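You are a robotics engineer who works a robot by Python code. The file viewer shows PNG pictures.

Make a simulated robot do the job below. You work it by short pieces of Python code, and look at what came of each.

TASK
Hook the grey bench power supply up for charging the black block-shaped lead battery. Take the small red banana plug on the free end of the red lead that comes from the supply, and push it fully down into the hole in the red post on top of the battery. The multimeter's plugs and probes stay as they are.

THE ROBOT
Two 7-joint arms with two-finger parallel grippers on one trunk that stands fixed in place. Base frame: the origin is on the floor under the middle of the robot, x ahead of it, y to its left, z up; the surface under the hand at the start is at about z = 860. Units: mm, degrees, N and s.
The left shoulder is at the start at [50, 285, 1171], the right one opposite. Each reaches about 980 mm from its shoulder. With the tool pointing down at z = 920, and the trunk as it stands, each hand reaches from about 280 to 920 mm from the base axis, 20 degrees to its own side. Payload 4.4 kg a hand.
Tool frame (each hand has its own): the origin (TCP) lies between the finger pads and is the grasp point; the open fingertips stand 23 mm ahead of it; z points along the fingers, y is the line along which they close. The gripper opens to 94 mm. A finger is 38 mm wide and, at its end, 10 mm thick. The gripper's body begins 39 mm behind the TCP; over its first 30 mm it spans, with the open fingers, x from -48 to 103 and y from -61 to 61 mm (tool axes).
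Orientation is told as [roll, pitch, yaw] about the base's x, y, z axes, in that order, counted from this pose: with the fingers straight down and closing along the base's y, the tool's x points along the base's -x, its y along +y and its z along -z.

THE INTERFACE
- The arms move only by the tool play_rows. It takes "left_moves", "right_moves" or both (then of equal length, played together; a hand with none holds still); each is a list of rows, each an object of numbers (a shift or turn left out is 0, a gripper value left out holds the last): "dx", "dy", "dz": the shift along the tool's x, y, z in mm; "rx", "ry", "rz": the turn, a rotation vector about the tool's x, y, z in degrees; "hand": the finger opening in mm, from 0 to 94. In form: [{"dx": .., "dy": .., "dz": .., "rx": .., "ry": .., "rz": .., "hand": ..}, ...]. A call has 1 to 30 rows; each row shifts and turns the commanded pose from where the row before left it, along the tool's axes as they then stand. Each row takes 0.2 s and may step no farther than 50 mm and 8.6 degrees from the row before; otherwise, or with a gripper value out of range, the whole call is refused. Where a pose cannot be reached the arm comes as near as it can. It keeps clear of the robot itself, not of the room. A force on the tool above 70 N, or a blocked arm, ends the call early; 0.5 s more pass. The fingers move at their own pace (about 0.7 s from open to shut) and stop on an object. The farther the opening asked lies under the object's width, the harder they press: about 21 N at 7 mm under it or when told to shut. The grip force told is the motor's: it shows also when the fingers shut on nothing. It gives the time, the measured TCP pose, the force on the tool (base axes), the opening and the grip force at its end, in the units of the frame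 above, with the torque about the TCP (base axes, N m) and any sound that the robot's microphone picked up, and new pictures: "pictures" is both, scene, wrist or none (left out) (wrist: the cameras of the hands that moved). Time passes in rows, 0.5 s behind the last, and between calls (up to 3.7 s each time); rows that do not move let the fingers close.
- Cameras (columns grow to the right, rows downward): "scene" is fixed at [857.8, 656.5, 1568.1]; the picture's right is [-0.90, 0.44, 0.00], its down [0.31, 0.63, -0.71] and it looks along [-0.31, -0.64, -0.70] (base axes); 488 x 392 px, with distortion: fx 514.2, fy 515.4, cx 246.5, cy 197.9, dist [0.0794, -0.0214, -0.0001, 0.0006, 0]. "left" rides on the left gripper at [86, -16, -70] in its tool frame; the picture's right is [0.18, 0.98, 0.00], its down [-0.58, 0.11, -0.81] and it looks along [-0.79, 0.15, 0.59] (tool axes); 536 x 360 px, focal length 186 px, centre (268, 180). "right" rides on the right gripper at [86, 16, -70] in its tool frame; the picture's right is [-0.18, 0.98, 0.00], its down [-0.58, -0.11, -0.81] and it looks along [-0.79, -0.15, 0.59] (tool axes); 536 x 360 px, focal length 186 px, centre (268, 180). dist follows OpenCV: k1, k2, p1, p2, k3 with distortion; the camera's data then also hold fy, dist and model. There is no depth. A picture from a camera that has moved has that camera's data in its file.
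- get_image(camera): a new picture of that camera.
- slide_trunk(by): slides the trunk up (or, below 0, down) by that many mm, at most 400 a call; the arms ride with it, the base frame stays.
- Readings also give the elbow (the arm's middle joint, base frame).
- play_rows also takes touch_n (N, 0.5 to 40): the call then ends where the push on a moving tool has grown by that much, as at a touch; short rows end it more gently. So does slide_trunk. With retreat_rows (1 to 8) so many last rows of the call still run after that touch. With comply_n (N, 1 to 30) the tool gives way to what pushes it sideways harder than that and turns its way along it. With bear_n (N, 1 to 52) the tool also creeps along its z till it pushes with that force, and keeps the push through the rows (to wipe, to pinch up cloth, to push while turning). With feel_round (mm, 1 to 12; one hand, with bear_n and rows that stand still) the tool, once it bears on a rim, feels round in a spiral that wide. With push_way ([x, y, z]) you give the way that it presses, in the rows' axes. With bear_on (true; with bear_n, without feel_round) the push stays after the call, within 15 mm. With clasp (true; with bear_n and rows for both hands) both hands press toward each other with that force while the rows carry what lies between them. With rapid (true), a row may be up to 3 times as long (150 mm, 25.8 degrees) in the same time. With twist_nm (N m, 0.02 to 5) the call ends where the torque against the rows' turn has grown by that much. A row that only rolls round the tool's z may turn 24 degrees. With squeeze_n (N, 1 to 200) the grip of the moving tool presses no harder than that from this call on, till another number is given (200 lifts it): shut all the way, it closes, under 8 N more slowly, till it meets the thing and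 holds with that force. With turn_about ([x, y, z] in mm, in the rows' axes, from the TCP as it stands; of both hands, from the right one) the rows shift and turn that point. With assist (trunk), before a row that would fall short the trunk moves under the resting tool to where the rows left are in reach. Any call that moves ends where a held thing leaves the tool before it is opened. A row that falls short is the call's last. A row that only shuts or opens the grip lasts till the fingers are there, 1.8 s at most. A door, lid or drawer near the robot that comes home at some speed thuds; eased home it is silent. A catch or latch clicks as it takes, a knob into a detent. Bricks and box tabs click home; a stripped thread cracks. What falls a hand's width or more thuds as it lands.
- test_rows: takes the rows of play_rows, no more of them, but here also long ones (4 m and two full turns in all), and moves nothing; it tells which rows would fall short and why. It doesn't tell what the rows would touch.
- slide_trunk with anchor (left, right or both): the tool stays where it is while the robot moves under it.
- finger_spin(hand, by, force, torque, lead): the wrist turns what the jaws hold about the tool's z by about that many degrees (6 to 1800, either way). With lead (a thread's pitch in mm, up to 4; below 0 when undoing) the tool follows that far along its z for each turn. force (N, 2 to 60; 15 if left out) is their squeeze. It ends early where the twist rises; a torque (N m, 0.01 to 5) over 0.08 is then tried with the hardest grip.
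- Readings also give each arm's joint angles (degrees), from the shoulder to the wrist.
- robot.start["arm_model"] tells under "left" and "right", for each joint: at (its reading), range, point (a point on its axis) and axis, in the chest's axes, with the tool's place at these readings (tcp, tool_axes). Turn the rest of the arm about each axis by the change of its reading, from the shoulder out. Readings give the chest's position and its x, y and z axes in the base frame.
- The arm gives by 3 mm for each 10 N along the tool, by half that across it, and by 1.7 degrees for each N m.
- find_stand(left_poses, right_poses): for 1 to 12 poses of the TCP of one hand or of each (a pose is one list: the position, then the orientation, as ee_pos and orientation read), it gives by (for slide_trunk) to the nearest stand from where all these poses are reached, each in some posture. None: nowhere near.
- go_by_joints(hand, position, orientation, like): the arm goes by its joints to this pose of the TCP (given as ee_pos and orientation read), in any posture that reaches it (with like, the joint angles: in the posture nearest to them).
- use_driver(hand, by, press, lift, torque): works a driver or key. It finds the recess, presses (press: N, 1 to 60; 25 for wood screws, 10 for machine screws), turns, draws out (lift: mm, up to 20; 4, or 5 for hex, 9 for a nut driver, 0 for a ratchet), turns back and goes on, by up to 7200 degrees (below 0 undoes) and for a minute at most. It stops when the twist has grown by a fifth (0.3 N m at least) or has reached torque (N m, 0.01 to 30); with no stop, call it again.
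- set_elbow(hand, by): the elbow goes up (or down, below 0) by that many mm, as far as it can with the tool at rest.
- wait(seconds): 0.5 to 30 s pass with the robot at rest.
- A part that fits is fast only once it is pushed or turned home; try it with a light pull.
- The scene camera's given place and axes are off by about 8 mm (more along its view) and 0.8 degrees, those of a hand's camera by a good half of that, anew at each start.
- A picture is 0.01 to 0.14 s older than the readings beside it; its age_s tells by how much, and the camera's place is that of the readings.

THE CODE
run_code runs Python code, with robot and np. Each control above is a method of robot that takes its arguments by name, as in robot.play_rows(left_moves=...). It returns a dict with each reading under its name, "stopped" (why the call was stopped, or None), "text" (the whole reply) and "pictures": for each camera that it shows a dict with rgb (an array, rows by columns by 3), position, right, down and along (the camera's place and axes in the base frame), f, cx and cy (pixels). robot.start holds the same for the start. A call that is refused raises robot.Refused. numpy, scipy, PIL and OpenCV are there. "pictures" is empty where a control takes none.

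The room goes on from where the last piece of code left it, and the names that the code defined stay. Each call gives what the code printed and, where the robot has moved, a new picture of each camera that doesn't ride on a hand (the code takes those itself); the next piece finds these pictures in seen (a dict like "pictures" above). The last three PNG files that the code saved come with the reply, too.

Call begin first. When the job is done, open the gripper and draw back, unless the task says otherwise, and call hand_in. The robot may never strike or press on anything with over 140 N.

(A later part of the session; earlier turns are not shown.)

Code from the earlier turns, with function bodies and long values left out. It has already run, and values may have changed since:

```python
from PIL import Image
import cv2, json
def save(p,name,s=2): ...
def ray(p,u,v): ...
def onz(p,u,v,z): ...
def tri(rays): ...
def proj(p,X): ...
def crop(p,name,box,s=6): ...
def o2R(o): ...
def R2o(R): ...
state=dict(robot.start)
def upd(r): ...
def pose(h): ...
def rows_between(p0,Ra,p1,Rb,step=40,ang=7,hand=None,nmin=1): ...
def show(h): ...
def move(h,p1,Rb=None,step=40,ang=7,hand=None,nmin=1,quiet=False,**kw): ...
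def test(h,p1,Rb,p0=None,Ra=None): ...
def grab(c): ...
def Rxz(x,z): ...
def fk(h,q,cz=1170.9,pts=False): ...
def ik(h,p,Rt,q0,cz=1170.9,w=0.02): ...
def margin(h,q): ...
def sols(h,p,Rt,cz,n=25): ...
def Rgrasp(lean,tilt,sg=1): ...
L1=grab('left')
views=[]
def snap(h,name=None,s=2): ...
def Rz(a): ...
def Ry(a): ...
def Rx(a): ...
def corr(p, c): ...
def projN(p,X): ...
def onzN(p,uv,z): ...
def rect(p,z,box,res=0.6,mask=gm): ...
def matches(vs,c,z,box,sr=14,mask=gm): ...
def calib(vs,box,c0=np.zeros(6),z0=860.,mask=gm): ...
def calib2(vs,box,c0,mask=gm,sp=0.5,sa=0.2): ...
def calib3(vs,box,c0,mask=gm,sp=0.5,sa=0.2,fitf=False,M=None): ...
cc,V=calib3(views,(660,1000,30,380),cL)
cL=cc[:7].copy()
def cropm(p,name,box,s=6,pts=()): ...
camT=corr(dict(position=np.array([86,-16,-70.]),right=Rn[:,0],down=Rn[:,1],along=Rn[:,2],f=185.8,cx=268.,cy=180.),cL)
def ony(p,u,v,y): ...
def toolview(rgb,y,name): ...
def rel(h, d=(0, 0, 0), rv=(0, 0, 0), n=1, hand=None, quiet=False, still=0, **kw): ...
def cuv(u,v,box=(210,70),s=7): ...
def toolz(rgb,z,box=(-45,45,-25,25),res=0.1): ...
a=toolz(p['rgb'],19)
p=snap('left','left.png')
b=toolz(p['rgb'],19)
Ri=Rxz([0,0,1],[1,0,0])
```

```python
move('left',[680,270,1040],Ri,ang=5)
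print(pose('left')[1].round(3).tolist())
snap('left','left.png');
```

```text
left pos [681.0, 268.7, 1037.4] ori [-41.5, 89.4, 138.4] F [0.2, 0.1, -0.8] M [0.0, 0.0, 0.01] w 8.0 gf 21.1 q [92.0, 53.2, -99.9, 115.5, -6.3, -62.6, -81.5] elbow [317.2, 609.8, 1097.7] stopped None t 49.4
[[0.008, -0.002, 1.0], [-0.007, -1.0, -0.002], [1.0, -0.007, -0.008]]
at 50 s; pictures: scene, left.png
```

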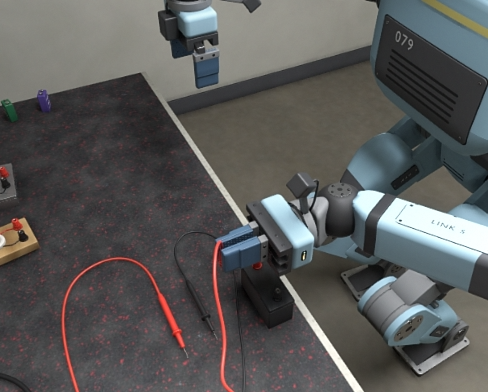

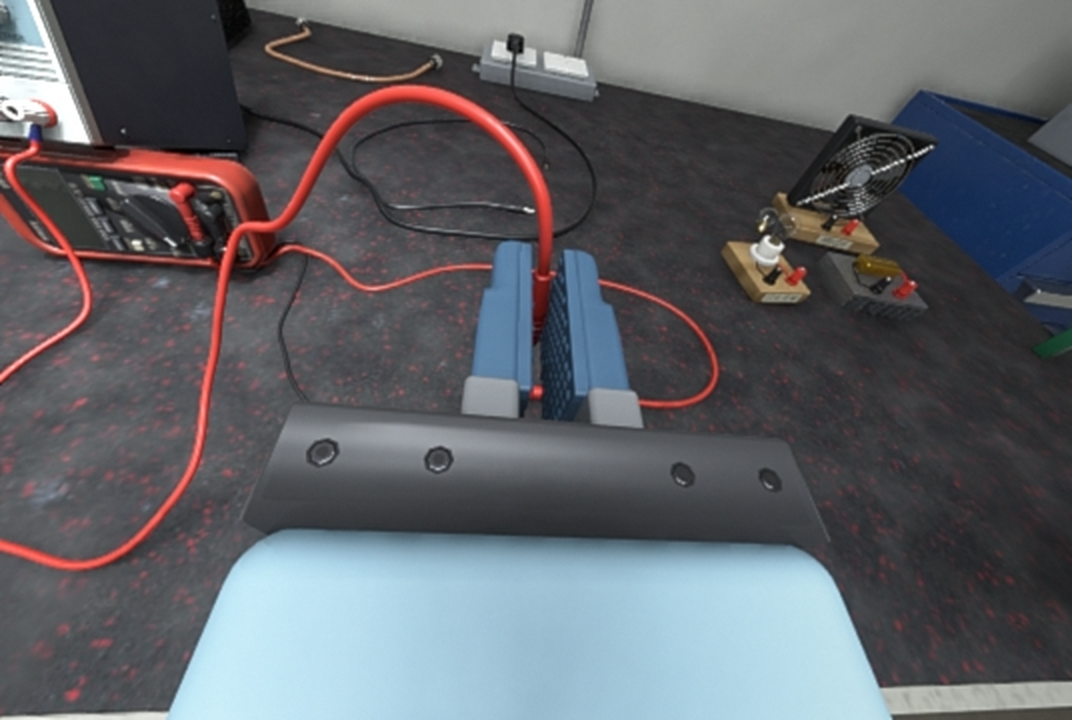

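```python
def camavg(p,c=None):
    # average of camera reading and tcp reading
    t,Rt=p['tcp'];q=corr(p,cL)
    q['position']=(q['position']+t+Rt@camT['position'])/2
    return q
Vs=[V[0],V[3],V[6],camavg(views[-2])]
ims=[];boxes=[]
for p in Vs:
    u,v=proj(p,[620,215,930]).astype(int);b=(u-20,v-20,u+20,v+20);boxes.append(b)
    ims.append(np.array(cropm(p,'a.png',b,8)))
print(boxes)
Image.fromarray(np.hstack(ims)).save('a.png')
for tilt in (20,30):
  for yaw in (90,70,50):
    z=Rz(yaw)@np.array([np.cos(np.radians(tilt)),0,-np.sin(np.radians(tilt))]);x=Rz(yaw)@np.array([0,1,0.])
    Rr=Rxz(x,z);tgt=np.array([620,215,940.])
    P=tgt-Rr@(np.array([86,16,-70])+115*np.array([-np.sin(np.radians(20)),0,np.cos(np.radians(20))]))
    s=sols('right',P,Rr,1089,10)
    print(tilt,yaw,P,[(round(m),q,e) for m,q,e in s[:3]])
```

```text
[(np.int64(44), np.int64(135), np.int64(84), np.int64(175)), (np.int64(44), np.int64(213), np.int64(84), np.int64(253)), (np.int64(529), np.int64(56), np.int64(569), np.int64(96)), (np.int64(73), np.int64(97), np.int64(113), np.int64(137))]
20 90 [666.7 173.8 938. ] [(30, array([ 74.4,   7.2, -79.1,  69.8, 122.7, -36.7,  35.1]), array([ 454.8, -318. ,  980. ])), (20, array([  55.2,   -3. ,  -45.3,   69.9,  -94.8,   58.8, -137.4]), array([ 401.9, -248.4,  861.7])), (12, array([  85.1,    7.6,  -96.2,   69.9,  -29.3,   29. , -159.7]), array([ 467.2, -320.9, 1050.9]))]
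20 70 [649.7 160.3 938. ] [(36, array([  78.5,   12.6,  -87.9,   84.8, -107.3,   18.7,  -83.4]), array([ 456.1, -357.1, 1007.3])), (36, array([  82.6,   12.6,  -93.4,   84.8, -107. ,   14.6,  -79.1]), array([ 460.8, -356.8, 1034.8])), (35, array([ 72.8,  12. , -80.2,  84.7,  71.2, -24.3,  91.5]), array([ 447.4, -353.2,  969.7]))]
20 50 [629.2 153.4 938. ] [(31, array([ 58.5,   8.2, -66.1,  94.4,  25.6, -45.1, 123.3]), array([ 410.8, -326.9,  877.2])), (27, array([ 51.2,   4.4, -57.3,  94.4,  25.3, -48.8, 112.7]), array([ 384.3, -300. ,  834.4])), (14, array([ 36.6,  -9. , -38.4,  94.4,  21.3, -57.1,  88.9]), array([ 309. , -207.3,  766.9]))]
30 90 [666.7 174.  945.2] [(29, array([ 76.6,   5.8, -77.9,  69.4, 109.9, -44.5,  47.3]), array([ 459.5, -307.6,  996.1])), (29, array([  75.6,    5.5,  -76.2,   69.4,  -72.1,   45.6, -132.2]), array([ 457.9, -306. ,  989.1])), (24, array([  91.8,    5.7, -102.2,   69.4,  -35.5,   31.8, -148.2]), array([ 469.8, -307.5, 1098. ]))]
30 70 [649.8 160.5 945.2] [(34, array([  81.6,   11.1,  -87.5,   83.6, -102.3,   30. ,  -85.3]), array([ 461.7, -346.4, 1029.3])), (34, array([ 85.9,  11.1, -93.1,  83.6,  80.9, -25.8,  96.4]), array([ 464.9, -346.2, 1057.9])), (34, array([ 88.2,  10.9, -96.3,  83.6, -97.4,  23.4, -82.7]), array([ 465.9, -344.9, 1073.9]))]
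30 50 [629.4 153.6 945.2] [(22, array([  71.2,    9.9,  -76.6,   92.9, -142.1,   49.3,  -50.8]), array([ 446.5, -337.6,  959.3])), (20, array([ 47.1,  -3.3, -46.9,  92.9,  27.1, -65.1, 100.3]), array([ 365.9, -246. ,  814.2])), (19, array([ 46.7,  -3.7, -46.4,  92.9,  26.8, -65.4,  99.7]), array([ 363.7, -243.2,  812.1]))]
at 50 s; pictures: a.png
```

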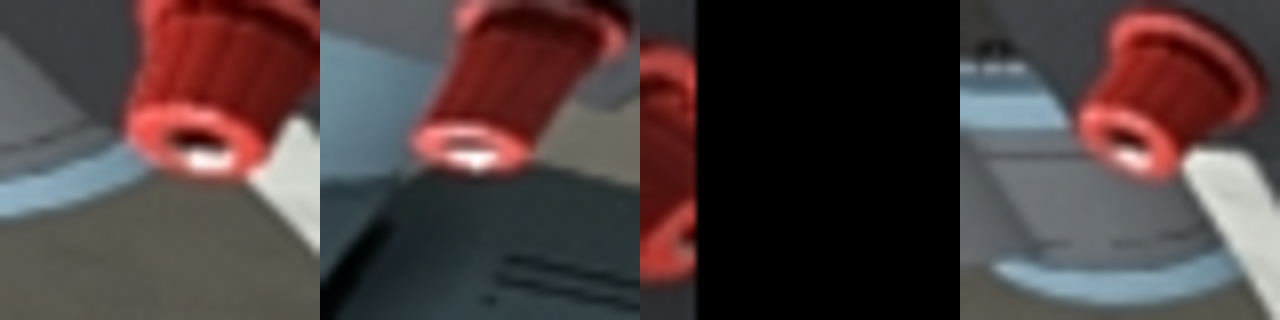

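```python
obs=[(0,(199,141)),(1,(153,148)),(3,(170,145))]
rays=[ray(Vs[k],*cuv(u,v,boxes[k],8)) for k,(u,v) in obs]
print(tri(rays));print(tri(rays+[ray(corr(L1,cL),133,106)]))
def rview(tilt,yaw,d,tgt,ang=20):
    z=Rz(yaw)@np.array([np.cos(np.radians(tilt)),0,-np.sin(np.radians(tilt))]);x=Rz(yaw)@np.array([0,1,0.])
    Rr=Rxz(x,z)
    return np.array(tgt)-Rr@(np.array([86,16,-70])+d*np.array([-np.sin(np.radians(ang)),0,np.cos(np.radians(ang))])),Rr
P,Rr=rview(25,80,200,[620,215,1010]);print(P,R2o(Rr))
test('right',P,Rr)
show('right')
```

```text
(array([622.9, 218. , 929.2]), [0.9, 0.1, 1.0])
(array([622.3, 217.7, 928.8]), [1.2, 0.1, 0.8, 0.4])
[ 617.6  100.  1045.3] [ 65.  -0. -10.]
every row is in reach
right pos [591.6, -74.7, 1120.5] ori [0.0, 0.0, 0.0] F [0.0, 0.3, 0.8] M [0.0, 0.01, 0.0] w 94.0 gf 0.1 q [93.5, 20.1, -67.6, 89.2, -86.7, 113.6, -109.6] elbow [453.6, -410.8, 1122.5] stopped None t 49.4
at 50 s; pictures: scene
```

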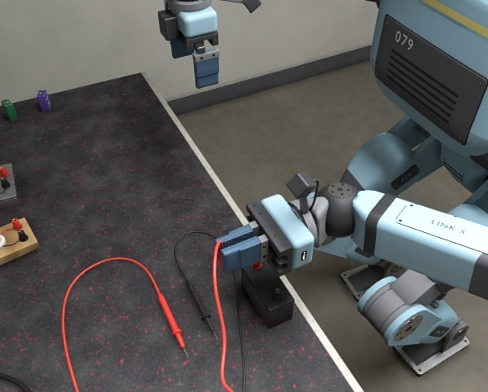

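```python
hole=np.array([622.5,217.8,929.0])
move('right',P,Rr,hand=6)
pr=snap('right','right.png')
```

```text
right pos [617.6, 101.6, 1048.2] ori [64.8, -0.1, -10.2] F [-0.5, 0.1, 1.1] M [0.02, 0.01, 0.03] w 7.0 gf 0.1 q [70.7, 15.4, -60.4, 93.0, -95.9, 50.2, -103.4] elbow [439.1, -379.2, 958.8] stopped None t 52.2
at 52 s; pictures: scene, right.png
```

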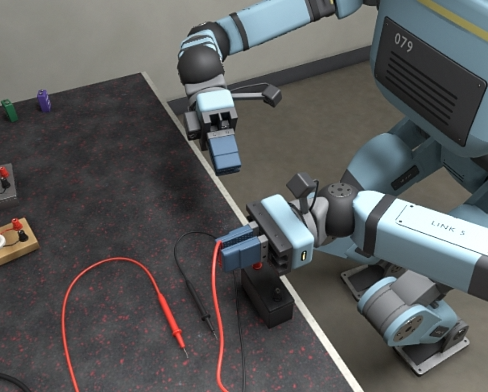

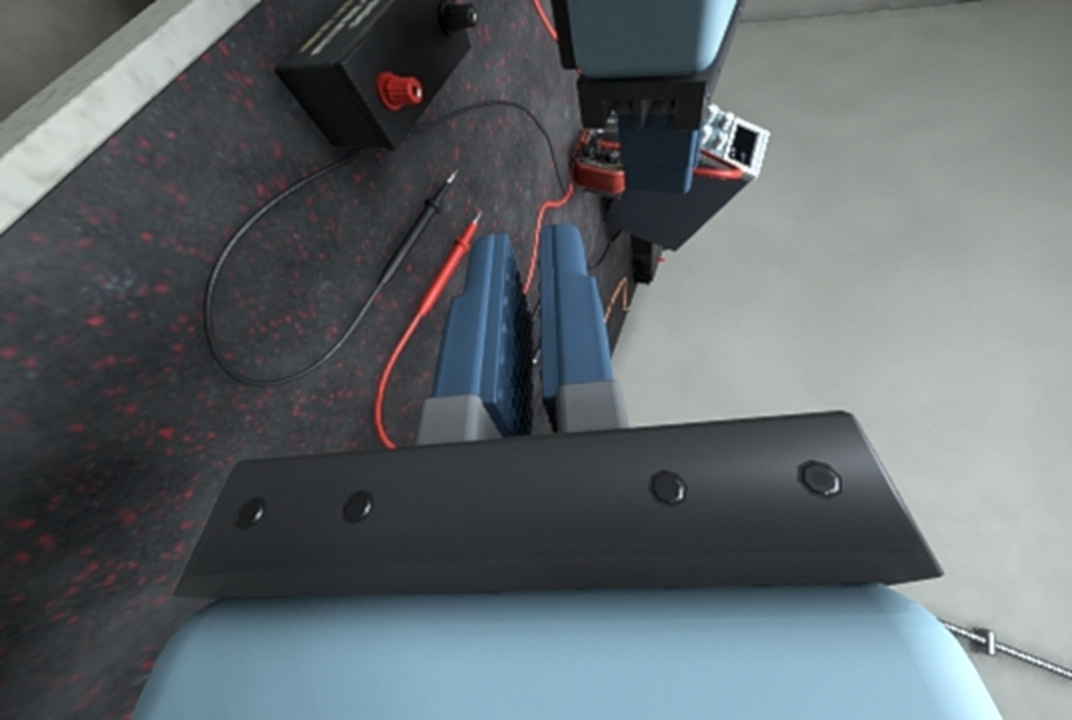

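```python
move('left',[603.8,217.8,1030],Ri,step=20)
move('left',[603.8,217.8,977],Ri,step=15)
P,Rr=rview(20,92,135,[622,218,942],ang=22);print(P)
test('right',P,Rr)
for a in [(103,61,-39),(103,-61,-39),(-48,-61,-39),(-48,61,-39),(86,16,-70),(19,0,23),(0,0,-162)]: print(a,P+Rr@np.array(a))
pl=snap('left','left.png')
```

```text
left pos [604.4, 218.8, 1029.5] ori [-112.2, 89.8, 67.6] F [-0.3, -0.2, -0.2] M [-0.02, 0.0, -0.01] w 8.0 gf 21.0 q [89.9, 51.0, -99.4, 127.0, -7.7, -76.6, -82.4] elbow [330.2, 598.0, 1084.5] stopped None t 53.6
left pos [602.7, 216.9, 976.0] ori [65.8, 89.7, -114.2] F [0.0, 0.2, -0.4] M [-0.02, 0.0, -0.03] w 8.0 gf 21.4 q [84.2, 50.0, -101.5, 125.3, -14.8, -77.1, -78.7] elbow [330.5, 593.3, 1054.3] stopped None t 54.8
[659.4 162.  945.8]
every row is in reach
(103, 61, -39) [ 557.   142.6 1016.5]
(103, -61, -39) [558.5 100.9 901.9]
(-48, -61, -39) [709.4 106.2 901.9]
(-48, 61, -39) [ 707.9  147.9 1016.5]
(86, 16, -70) [575.6  98.7 984.8]
(19, 0, 23) [639.7 182.9 938. ]
(0, 0, -162) [ 664.7    9.8 1001.2]
at 55 s; pictures: scene, left.png
```

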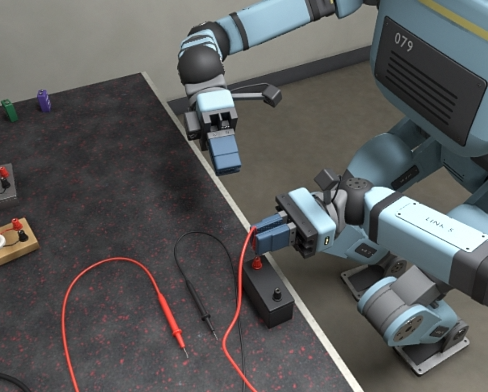

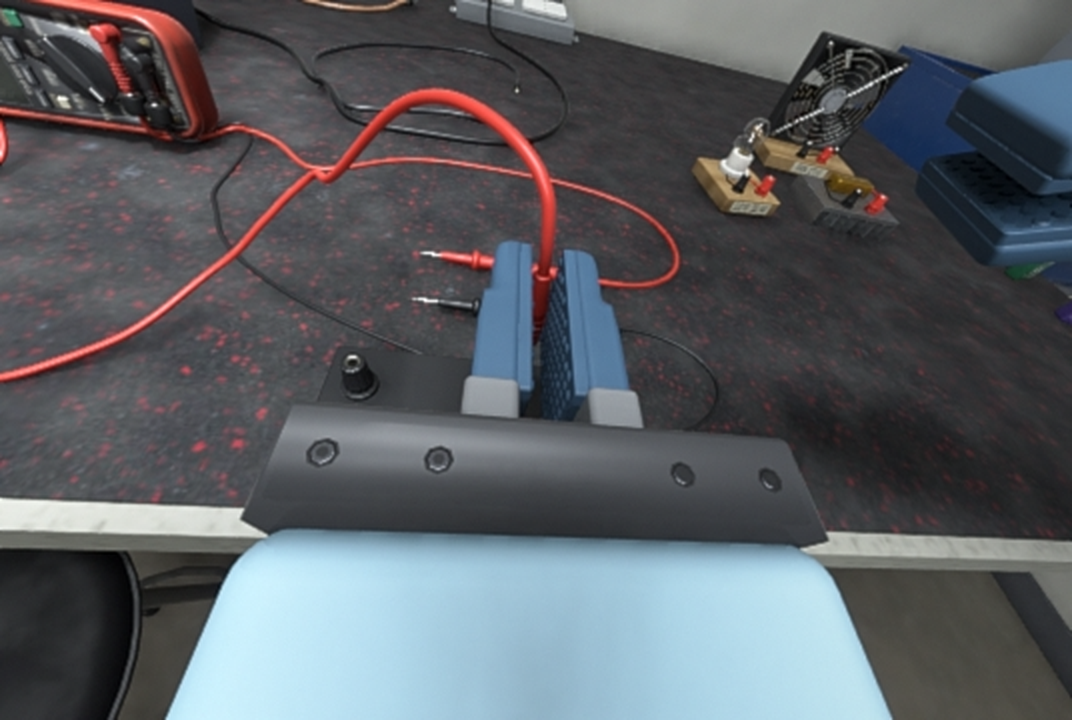

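```python
P,Rr=rview(20,100,140,[622,218,942],ang=22);print(P)
for a in [(103,61,-39),(103,-61,-39),(-48,-61,-39),(86,16,-70),(19,0,23),(0,0,-162)]: print(a,P+Rr@np.array(a))
move('right',P+[0,-30,60],Rr,step=20,touch_n=None) if False else move('right',P+[0,-30,60],Rr,step=20)
move('right',P,Rr,step=15,touch_n=6)
pr=snap('right','right.png')
def look(p,X,name,w=30,s=10,rot=True):
    u,v=proj(p,X).astype(int);b=(u-w,v-w,u+w,v+w);cropm(p,name,b,s);return b
print(look(pr,[622,218,942],'a.png',40))
```

```text
[665.8 163.1 947.4]
(103, 61, -39) [ 567.1  129.7 1018.1]
(103, -61, -39) [574.3  88.6 903.4]
(-48, -61, -39) [723.  114.8 903.4]
(86, 16, -70) [591.5  88.8 986.4]
(19, 0, 23) [643.3 181.1 939.6]
(0, 0, -162) [ 692.2   13.2 1002.8]
right pos [668.5, 133.8, 1008.1] ori [70.1, 0.0, 10.2] F [-0.1, 0.1, 0.5] M [0.0, 0.0, -0.03] w 7.0 gf 0.1 q [67.1, 4.1, -53.7, 68.9, -72.4, 63.0, -143.3] elbow [441.6, -299.3, 934.4] stopped None t 56.1
right pos [666.3, 166.5, 949.6] ori [70.2, 0.0, 10.0] F [0.1, -0.4, 0.3] M [0.04, 0.0, 0.0] w 7.0 gf 0.2 q [63.5, 0.8, -55.6, 65.1, -74.0, 60.2, -147.9] elbow [430.8, -274.9, 907.9] stopped None t 59.1
(np.int64(241), np.int64(26), np.int64(321), np.int64(106))
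at 59 s; pictures: scene, right.png, a.png
```

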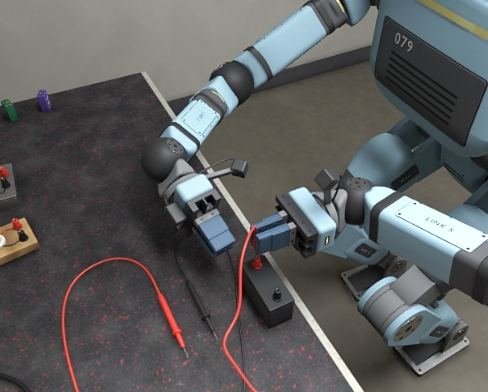

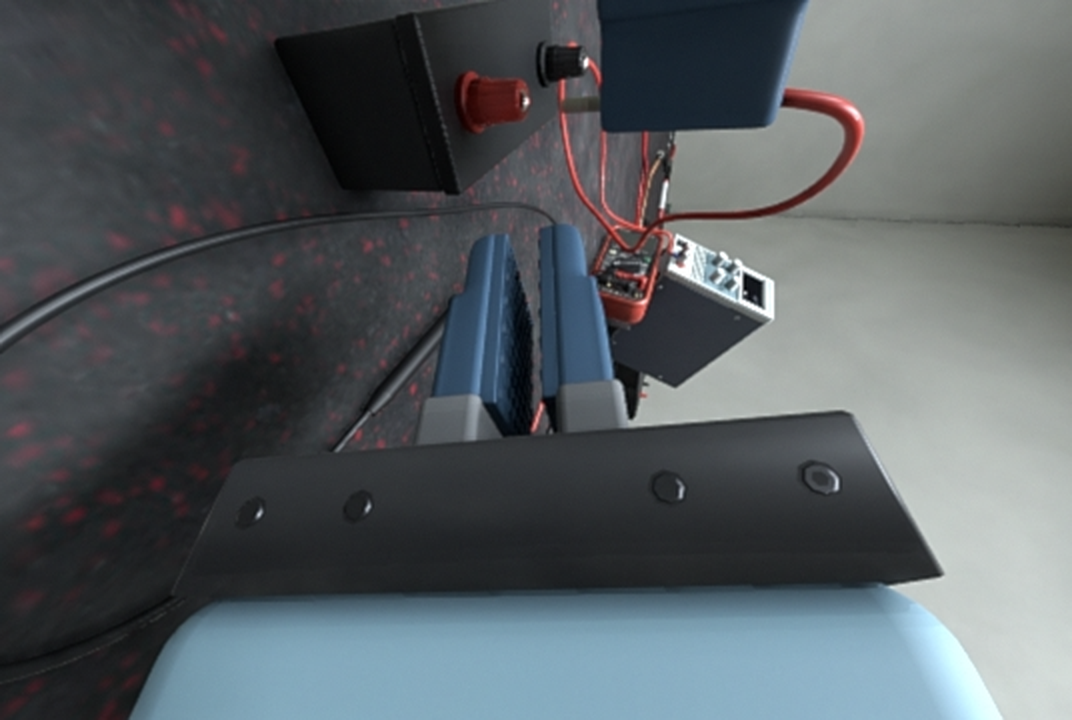

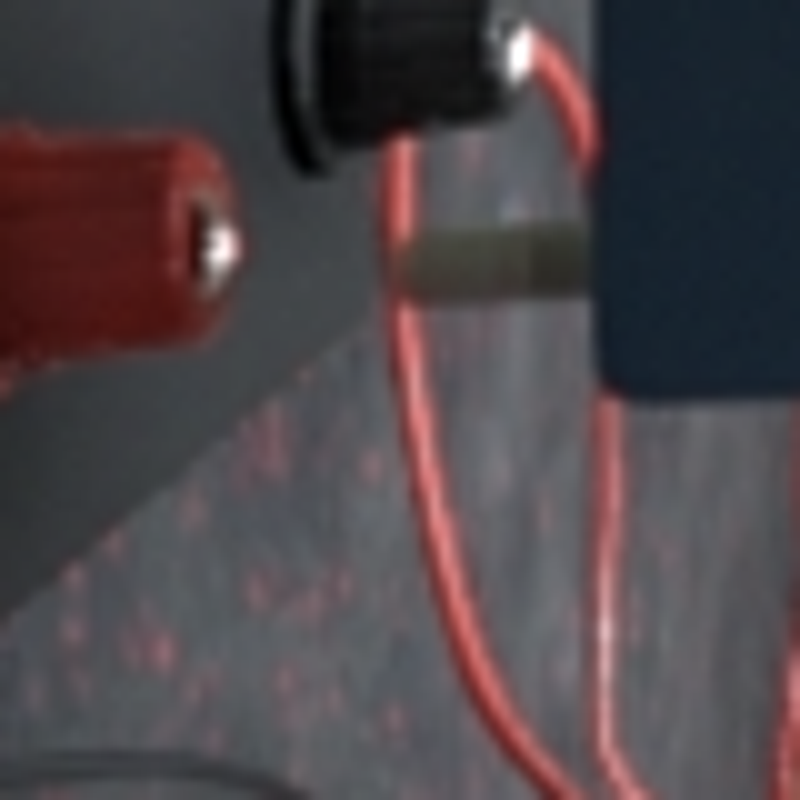

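```python
def vplane(p,C,w=20,z0=-20,z1=35,res=0.08,gain=1.6,marks=True):
    d=np.array(C)-p['position'];d[2]=0;d/=np.linalg.norm(d);e=np.array([d[1],-d[0],0])
    a=np.arange(-w,w,res);b=np.arange(z1,z0,-res);A,B=np.meshgrid(a,b)
    X=np.array(C)+A[...,None]*e+B[...,None]*np.array([0,0,1.])
    uv=projN(p,X)[0].astype(np.float32)
    im=cv2.remap(np.asarray(p['rgb']).astype(np.uint8),uv[...,0],uv[...,1],cv2.INTER_CUBIC)
    im=(255*np.clip(im/255*gain,0,1)**0.85).astype(np.uint8)
    if marks:
        for zz in range(int(z0)+5,int(z1),5): cv2.circle(im,(int(w/res),int((z1-zz)/res)),1,(0,255,0),-1)
    return im,X,e
prA=pr;PA,RA=P.copy(),Rr.copy()
PB,RB=rview(20,124,125,[622,218,940],ang=17);print(PB)
for a in [(103,61,-39),(103,-61,-39),(-48,-61,-39),(86,16,-70),(19,0,23),(0,0,-162)]: print(a,PB+RB@np.array(a))
test('right',PB,RB)
```

```text
[692.1 202.5 941.9]
(103, 61, -39) [ 615.5  131.8 1012.6]
(103, -61, -39) [638.9  97.2 897.9]
(-48, -61, -39) [764.  181.7 897.9]
(86, 16, -70) [654.5 104.4 980.9]
(19, 0, 23) [664.3 209.8 934. ]
(0, 0, -162) [777.2  76.3 997.3]
right hand would fall short: row 3 (row 3: joint 7 at its end (1 is at the shoulder); short by 6.0 mm and 3.0 degrees; another posture of the arm reaches the last pose; with assist the robot looks for a place from which the rows are in reach)
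at 59 s; pictures: scene
```

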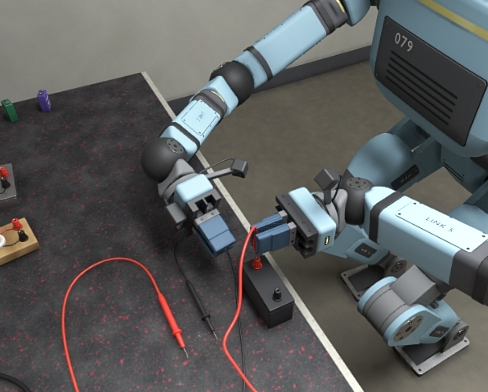

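```python
def rview2(tilt,yaw,roll,d,tgt,ang):
    _,Rr=rview(tilt,yaw,d,tgt,ang);Rr=Rr@Rz(roll)
    return np.array(tgt)-Rr@(np.array([86,16,-70])+d*np.array([-np.sin(np.radians(ang)),0,np.cos(np.radians(ang))])),Rr
for roll in(-12,12):
    PB,RB=rview2(20,122,roll,130,[622,218,945],17);print(roll,PB)
    for a in [(103,61,-39),(103,-61,-39),(-48,-61,-39),(86,16,-70),(19,0,23),(0,0,-162)]: print(a,PB+RB@np.array(a))
    test('right',PB,RB)
    print(ik('right',PB,RB,np.array(state['right_joint angles']),1089))
```

```text
-12 [692.7 199.7 958.2]
(103, 61, -39) [ 609.   119.6 1007.5]
(103, -61, -39) [652.1  98.4 895.4]
(-48, -61, -39) [771.7 185.8 924.9]
(86, 16, -70) [653.8  96.9 980.1]
(19, 0, 23) [666.2 207.  946.7]
(0, 0, -162) [ 773.4   70.6 1013.7]
right hand would fall short: row 4 (row 4: joint 7 at its end (1 is at the shoulder); short by 11.0 mm and 7.0 degrees; another posture of the arm reaches the last pose; with assist the robot looks for a place from which the rows are in reach)
(array([  65.8,  -16.8,  -31.5,   40.8,  -89.9,   89. , -171. ]), np.float64(28.43210369560406))
12 [690.7 190.4 939.5]
(103, 61, -39) [ 620.7  136.2 1029. ]
(103, -61, -39) [620.8  88.1 916.9]
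(-48, -61, -39) [751.8 157.3 887.4]
(86, 16, -70) [650.9 101.5 994.9]
(19, 0, 23) [662.8 200.  935.3]
(0, 0, -162) [771.4  61.3 994.9]
every row is in reach
(array([  73.3,  -15. ,  -51.7,   27.8,  -65.2,   87.7, -163.6]), np.float64(0.026870506857688554))
at 59 s; pictures: scene
```

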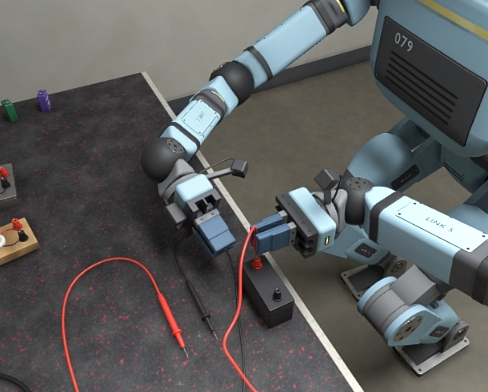

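```python
PB=PB+[0,0,12]
move('right',PB,RB,step=15,ang=4,touch_n=6)
prB=snap('right','right.png')
def findhole(p):
    pass
iA,XA,eA=vplane(prA,hole);iB,XB,eB=vplane(prB,hole)
Image.fromarray(np.hstack([iA,iB])).save('a.png')
```

```text
right pos [687.9, 188.3, 949.3] ori [69.5, 11.1, 27.9] F [0.2, -0.4, 0.3] M [-0.01, -0.02, 0.02] w 7.0 gf 0.0 q [73.7, -13.6, -53.7, 30.7, -63.1, 86.8, -161.9] elbow [443.9, -169.7, 987.7] stopped None t 61.0
at 61 s; pictures: scene, right.png, a.png
```

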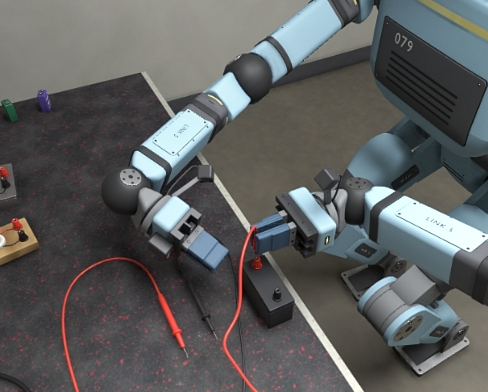

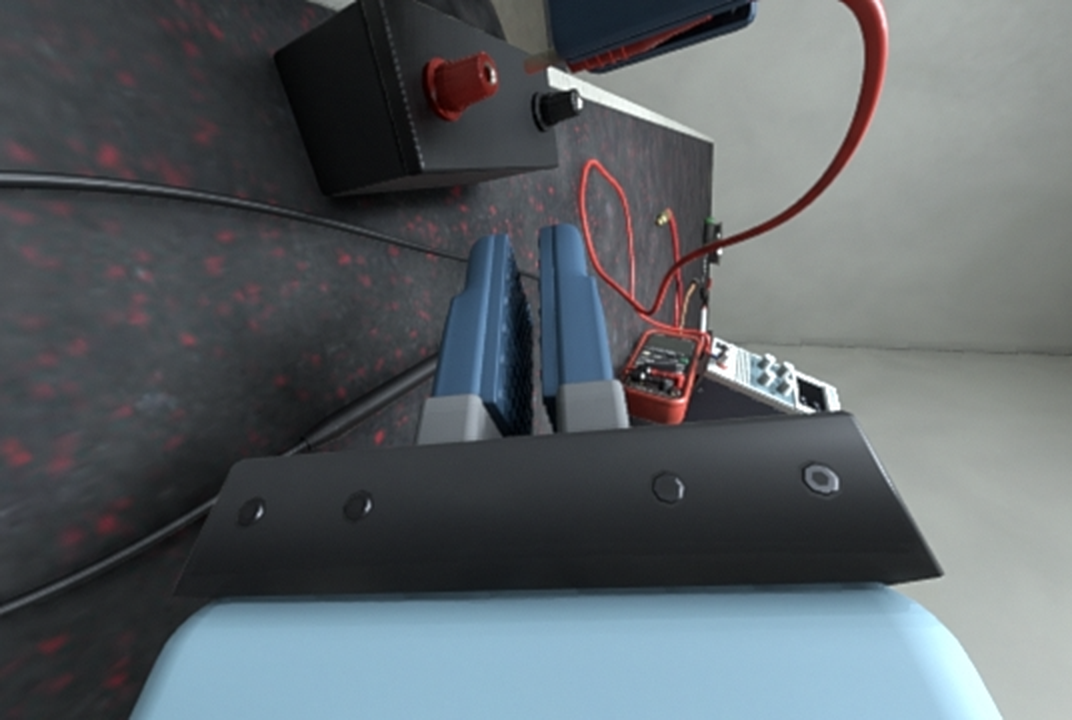

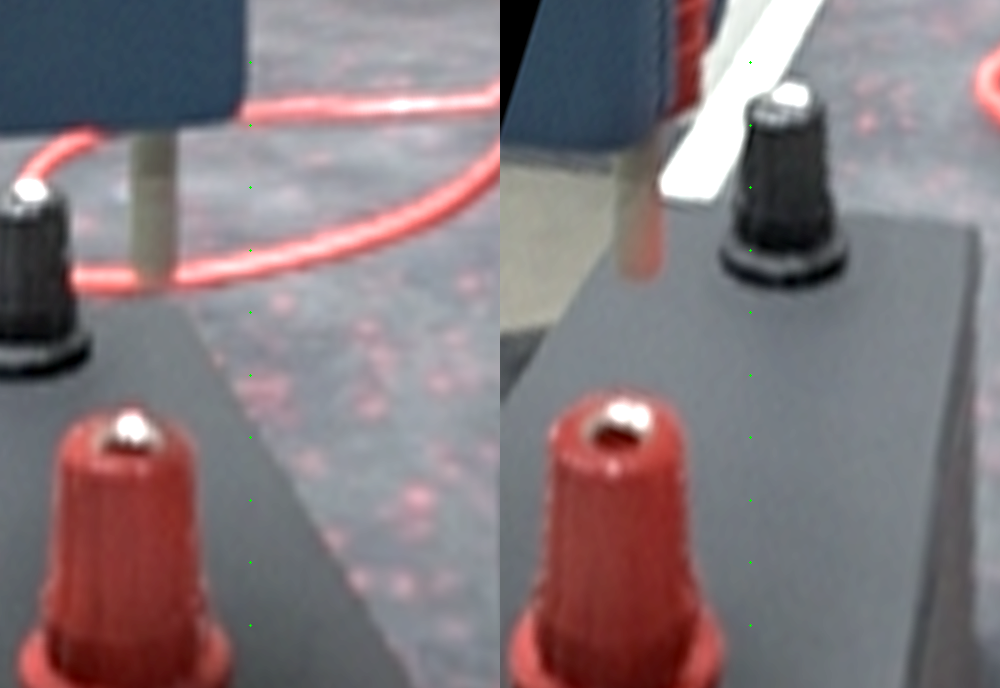

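```python
off=np.linalg.solve(np.array([eA[:2],eB[:2]]),[2.1,1.7]);print(eA,eB,off)
rel('left',(-off[0],-off[1],-8),n=4,still=2)
holeR=hole+[-10,0,0]
prB=snap('right');iB,XB,eB=vplane(prB,holeR,w=12,z0=-12,z1=25,res=0.05)
move('right',PA+[0,0,3],RA,step=15,ang=4,touch_n=6)
prA=snap('right');iA,XA,eA=vplane(prA,holeR,w=12,z0=-12,z1=25,res=0.05)
Image.fromarray(np.hstack([iA,iB])).save('a.png')
```

```text
[ 1.  -0.2  0. ] [1.  0.2 0. ] [ 1.9 -0.9]
left pos [601.6, 217.0, 969.0] ori [68.1, 89.7, -111.9] F [-0.3, 0.2, 0.2] M [0.0, 0.03, -0.01] w 8.0 gf 21.2 q [83.5, 50.0, -101.7, 125.3, -15.7, -77.3, -78.4] elbow [331.7, 595.7, 1051.5] stopped None t 62.2
right pos [665.5, 163.3, 950.9] ori [69.8, 0.2, 9.7] F [0.6, 0.1, 0.1] M [0.03, 0.0, -0.01] w 7.0 gf 0.1 q [63.9, 1.2, -55.9, 65.2, -73.8, 60.1, -147.3] elbow [433.1, -276.5, 912.2] stopped None t 64.0
at 64 s; pictures: scene, a.png
```

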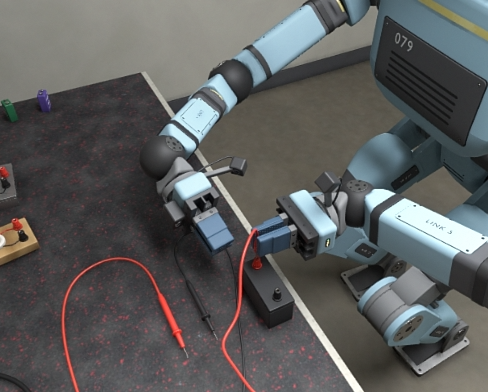

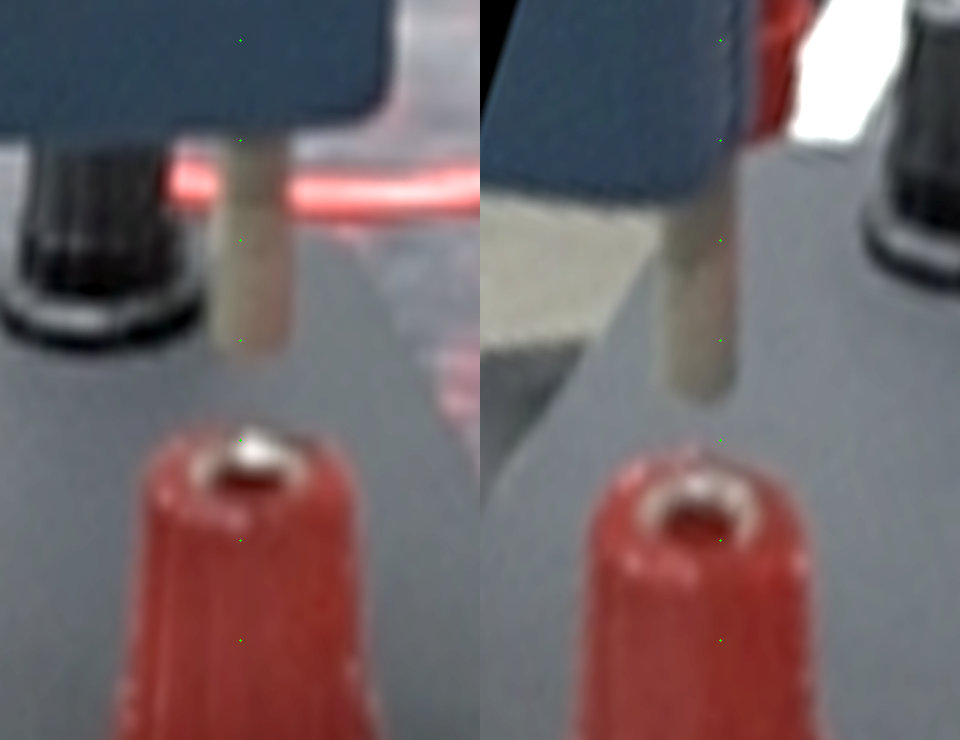

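```python
def chk(name='a.png'):
    p=snap('right');i,_,_=vplane(p,holeR,w=15,z0=-20,z1=25,res=0.06);Image.fromarray(i).save(name);return i
r=rel('left',(0,0,-9),n=18,touch_n=4)
r=upd(robot.wait(seconds=0.5));show('left')
i0=chk()
```

```text
left pos [601.2, 216.3, 961.4] ori [83.8, 89.7, -96.2] F [0.7, -0.4, 1.7] M [-0.01, -0.04, -0.01] w 8.0 gf 21.4 q [84.0, 49.8, -103.2, 125.1, -16.3, -77.5, -77.3] elbow [334.6, 592.9, 1051.7] stopped None t 67.8
left pos [601.2, 216.3, 961.3] ori [81.8, 89.8, -98.1] F [1.0, 0.5, 1.6] M [0.0, 0.0, 0.02] w 8.0 gf 20.9 q [84.0, 49.8, -103.2, 125.1, -16.3, -77.5, -77.3] elbow [334.6, 592.9, 1051.7] stopped None t 68.3
at 68 s; pictures: scene, a.png
```

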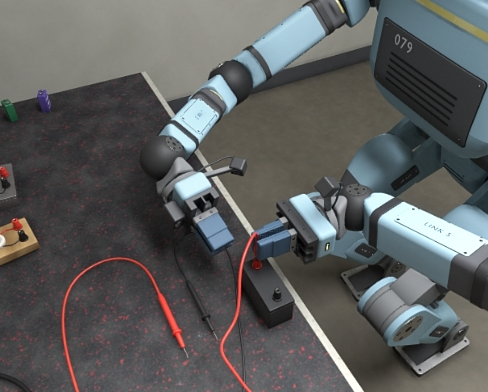

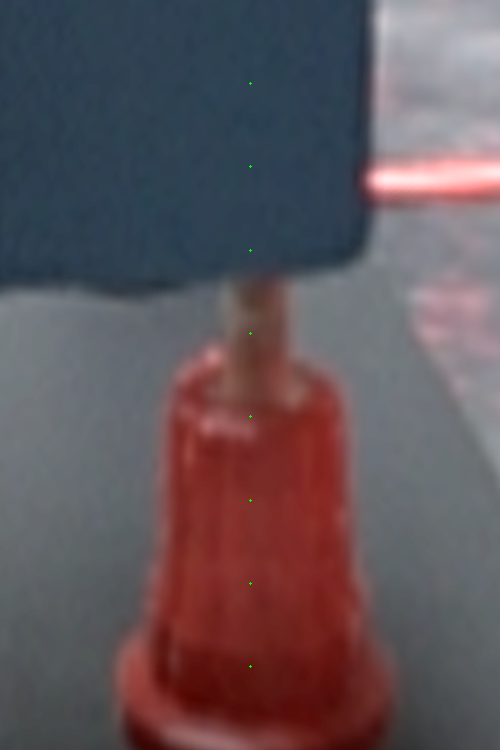

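```python
ims=[i0]
for k in range(3):
    r=rel('left',(0,0,-3),n=5,still=3,touch_n=14)
    print(r['text'].split('\n')[-1], {k:v for k,v in r.items() if 'sound' in k or 'heard' in k})
    ims.append(chk())
    if r['stopped'] or state['left_contact_force'][2]>16: break
Image.fromarray(np.hstack(ims[-3:])).save('a.png')
```

```text
left pos [601.3, 218.0, 958.4] ori [131.0, 89.9, -49.0] F [0.4, 2.6, 2.8] M [0.1, -0.1, 0.04] w 8.0 gf 20.7 q [83.6, 49.6, -103.3, 124.9, -16.8, -77.7, -77.2] elbow [336.0, 591.0, 1050.1] stopped None t 70.2
chest axes: [[1.0, 0.0, 0.0002], [0.0, 1.0, -0.0002], [-0.0002, 0.0002, 1.0]] {}
left pos [600.9, 216.9, 956.7] ori [142.8, 89.5, -37.3] F [-0.1, 0.6, 6.9] M [0.05, -0.1, 0.01] w 8.0 gf 21.4 q [83.4, 49.7, -103.4, 124.8, -17.4, -77.6, -76.9] elbow [332.5, 591.0, 1049.1] stopped None t 72.0
chest axes: [[1.0, 0.0, 0.0006], [0.0, 1.0, 0.0001], [-0.0006, -0.0001, 1.0]] {}
left pos [601.3, 216.3, 956.2] ori [172.2, 89.6, -7.6] F [-1.7, 4.0, 9.0] M [0.1, -0.14, 0.11] w 8.0 gf 20.5 q [83.2, 49.5, -103.4, 124.6, -17.5, -77.8, -77.0] elbow [334.4, 592.1, 1047.2] stopped None t 73.8
chest axes: [[1.0, 0.0, 0.001], [0.0, 1.0, -0.0001], [-0.001, 0.0001, 1.0]] {}
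at 74 s; pictures: scene, a.png
```

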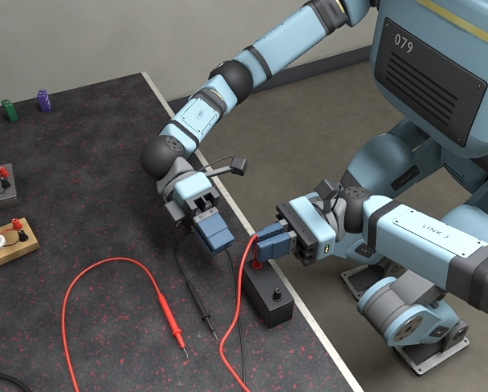

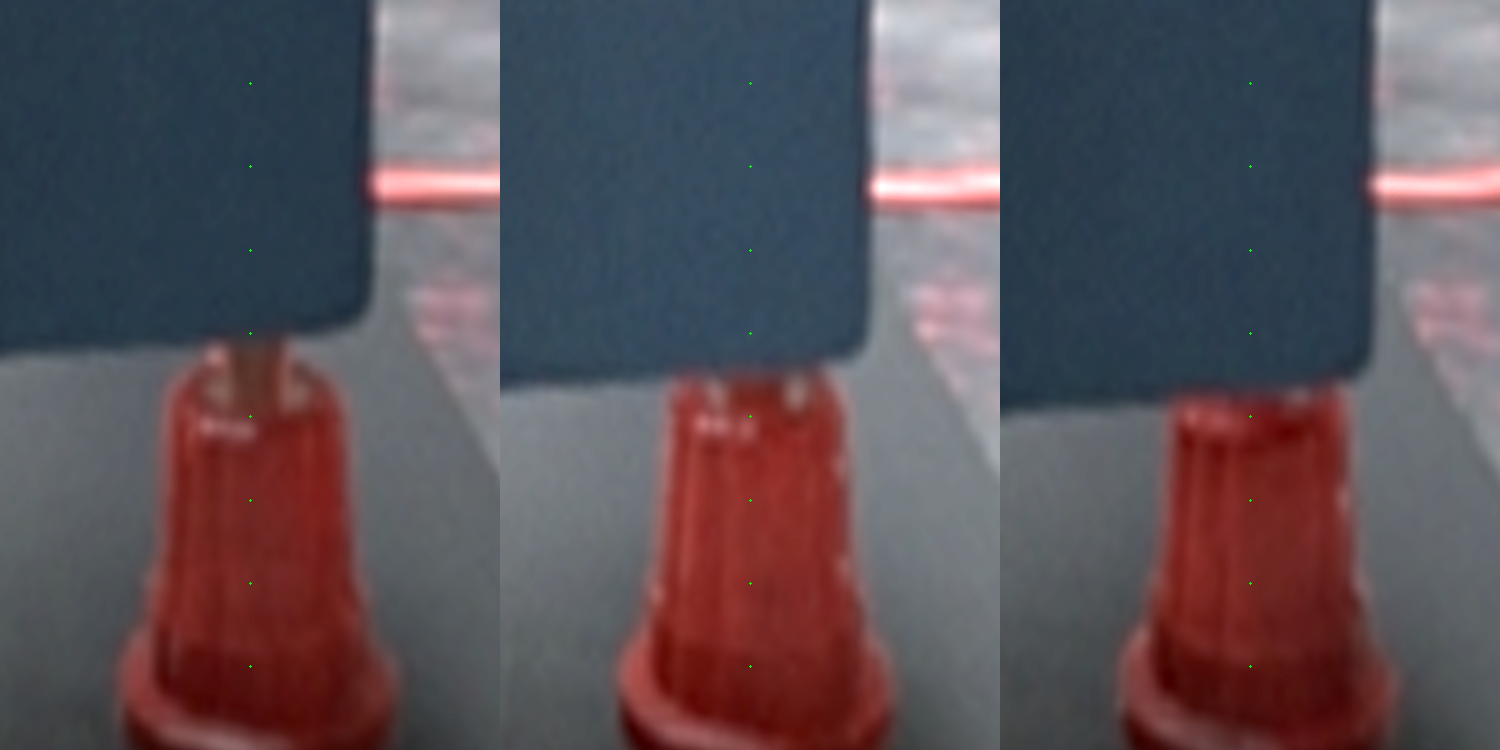

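```python
def edge(i):
    g=i[:,150:330].astype(float);s=(g[...,0]-g[...,2]).mean(1)
    k=np.argmax(s>5);return k
print([edge(i) for i in ims])
for k in range(4):
    fy=state['left_contact_force'][1];fx=state['left_contact_force'][0]
    r=rel('left',(np.clip(fx*0.12,-.4,.4),np.clip(fy*0.15,-.6,.6),-2),n=4,still=4,touch_n=14)
    ims.append(chk());print(edge(ims[-1]))
    if r['stopped'] or state['left_contact_force'][2]>19: break
Image.fromarray(np.hstack(ims[-3:])).save('a.png')
```

```text
[np.int64(305), np.int64(348), np.int64(374), np.int64(390)]
left pos [599.8, 217.1, 952.7] ori [148.6, 89.6, -31.6] F [0.5, 0.5, 7.1] M [0.03, -0.17, 0.01] w 8.0 gf 21.1 q [82.9, 49.6, -103.5, 124.5, -18.0, -77.6, -76.6] elbow [332.4, 590.8, 1044.3] stopped None t 75.5
460
left pos [601.1, 216.3, 952.1] ori [158.1, 89.4, -21.8] F [1.2, 0.3, 9.9] M [0.02, -0.2, 0.0] w 8.0 gf 20.5 q [82.6, 49.5, -103.5, 124.4, -18.4, -77.7, -76.5] elbow [335.5, 591.1, 1040.6] stopped None t 77.3
487
left pos [600.9, 216.3, 951.9] ori [158.2, 89.0, -21.7] F [0.0, 2.1, 13.6] M [0.05, -0.3, 0.04] w 8.0 gf 21.2 q [82.4, 49.5, -103.5, 124.3, -19.0, -77.8, -76.2] elbow [333.5, 589.3, 1043.1] stopped None t 79.2
501
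left pos [600.7, 216.3, 951.7] ori [163.4, 88.8, -16.6] F [1.4, 2.5, 17.7] M [0.05, -0.4, 0.02] w 8.0 gf 20.4 q [82.2, 49.4, -103.5, 124.2, -19.5, -77.9, -76.1] elbow [335.0, 591.2, 1041.9] stopped None t 81.0
505
at 81 s; pictures: scene, a.png
```

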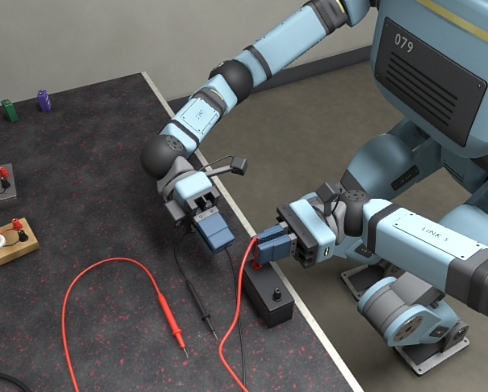

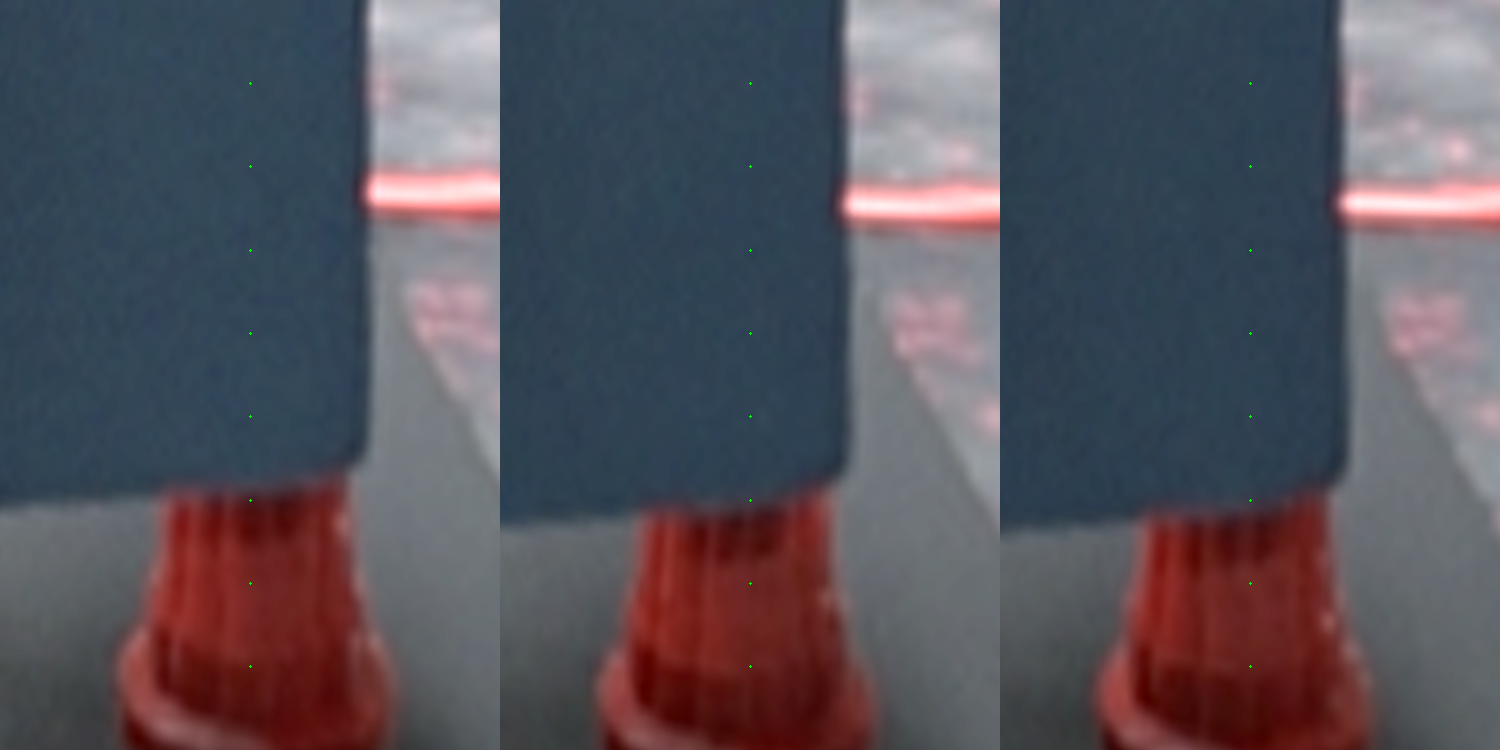

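```python
move('right',PB,RB,step=15,ang=4,touch_n=6)
p=snap('right','right.png');i,_,_=vplane(p,holeR,w=15,z0=-20,z1=35,res=0.06,gain=2.2,marks=False);Image.fromarray(i).save('a.png')
pl=snap('left');Image.fromarray(np.hstack([toolz(views[11]['rgb'],19),toolz(pl['rgb'],19)])).save('b.png');show('left')
```

```text
right pos [691.8, 190.1, 948.9] ori [69.6, 11.1, 28.0] F [0.8, -1.5, -0.1] M [0.04, -0.01, -0.01] w 7.0 gf 0.1 q [74.8, -14.7, -53.6, 27.7, -62.6, 87.7, -163.1] elbow [441.3, -163.2, 992.9] stopped None t 83.7
left pos [600.7, 216.3, 951.7] ori [163.4, 88.8, -16.6] F [0.3, 2.7, 17.4] M [0.05, -0.37, 0.01] w 8.0 gf 21.3 q [82.2, 49.4, -103.5, 124.3, -19.4, -77.9, -76.1] elbow [335.0, 591.2, 1041.9] stopped None t 83.7
at 84 s; pictures: scene, right.png, a.png, b.png
```

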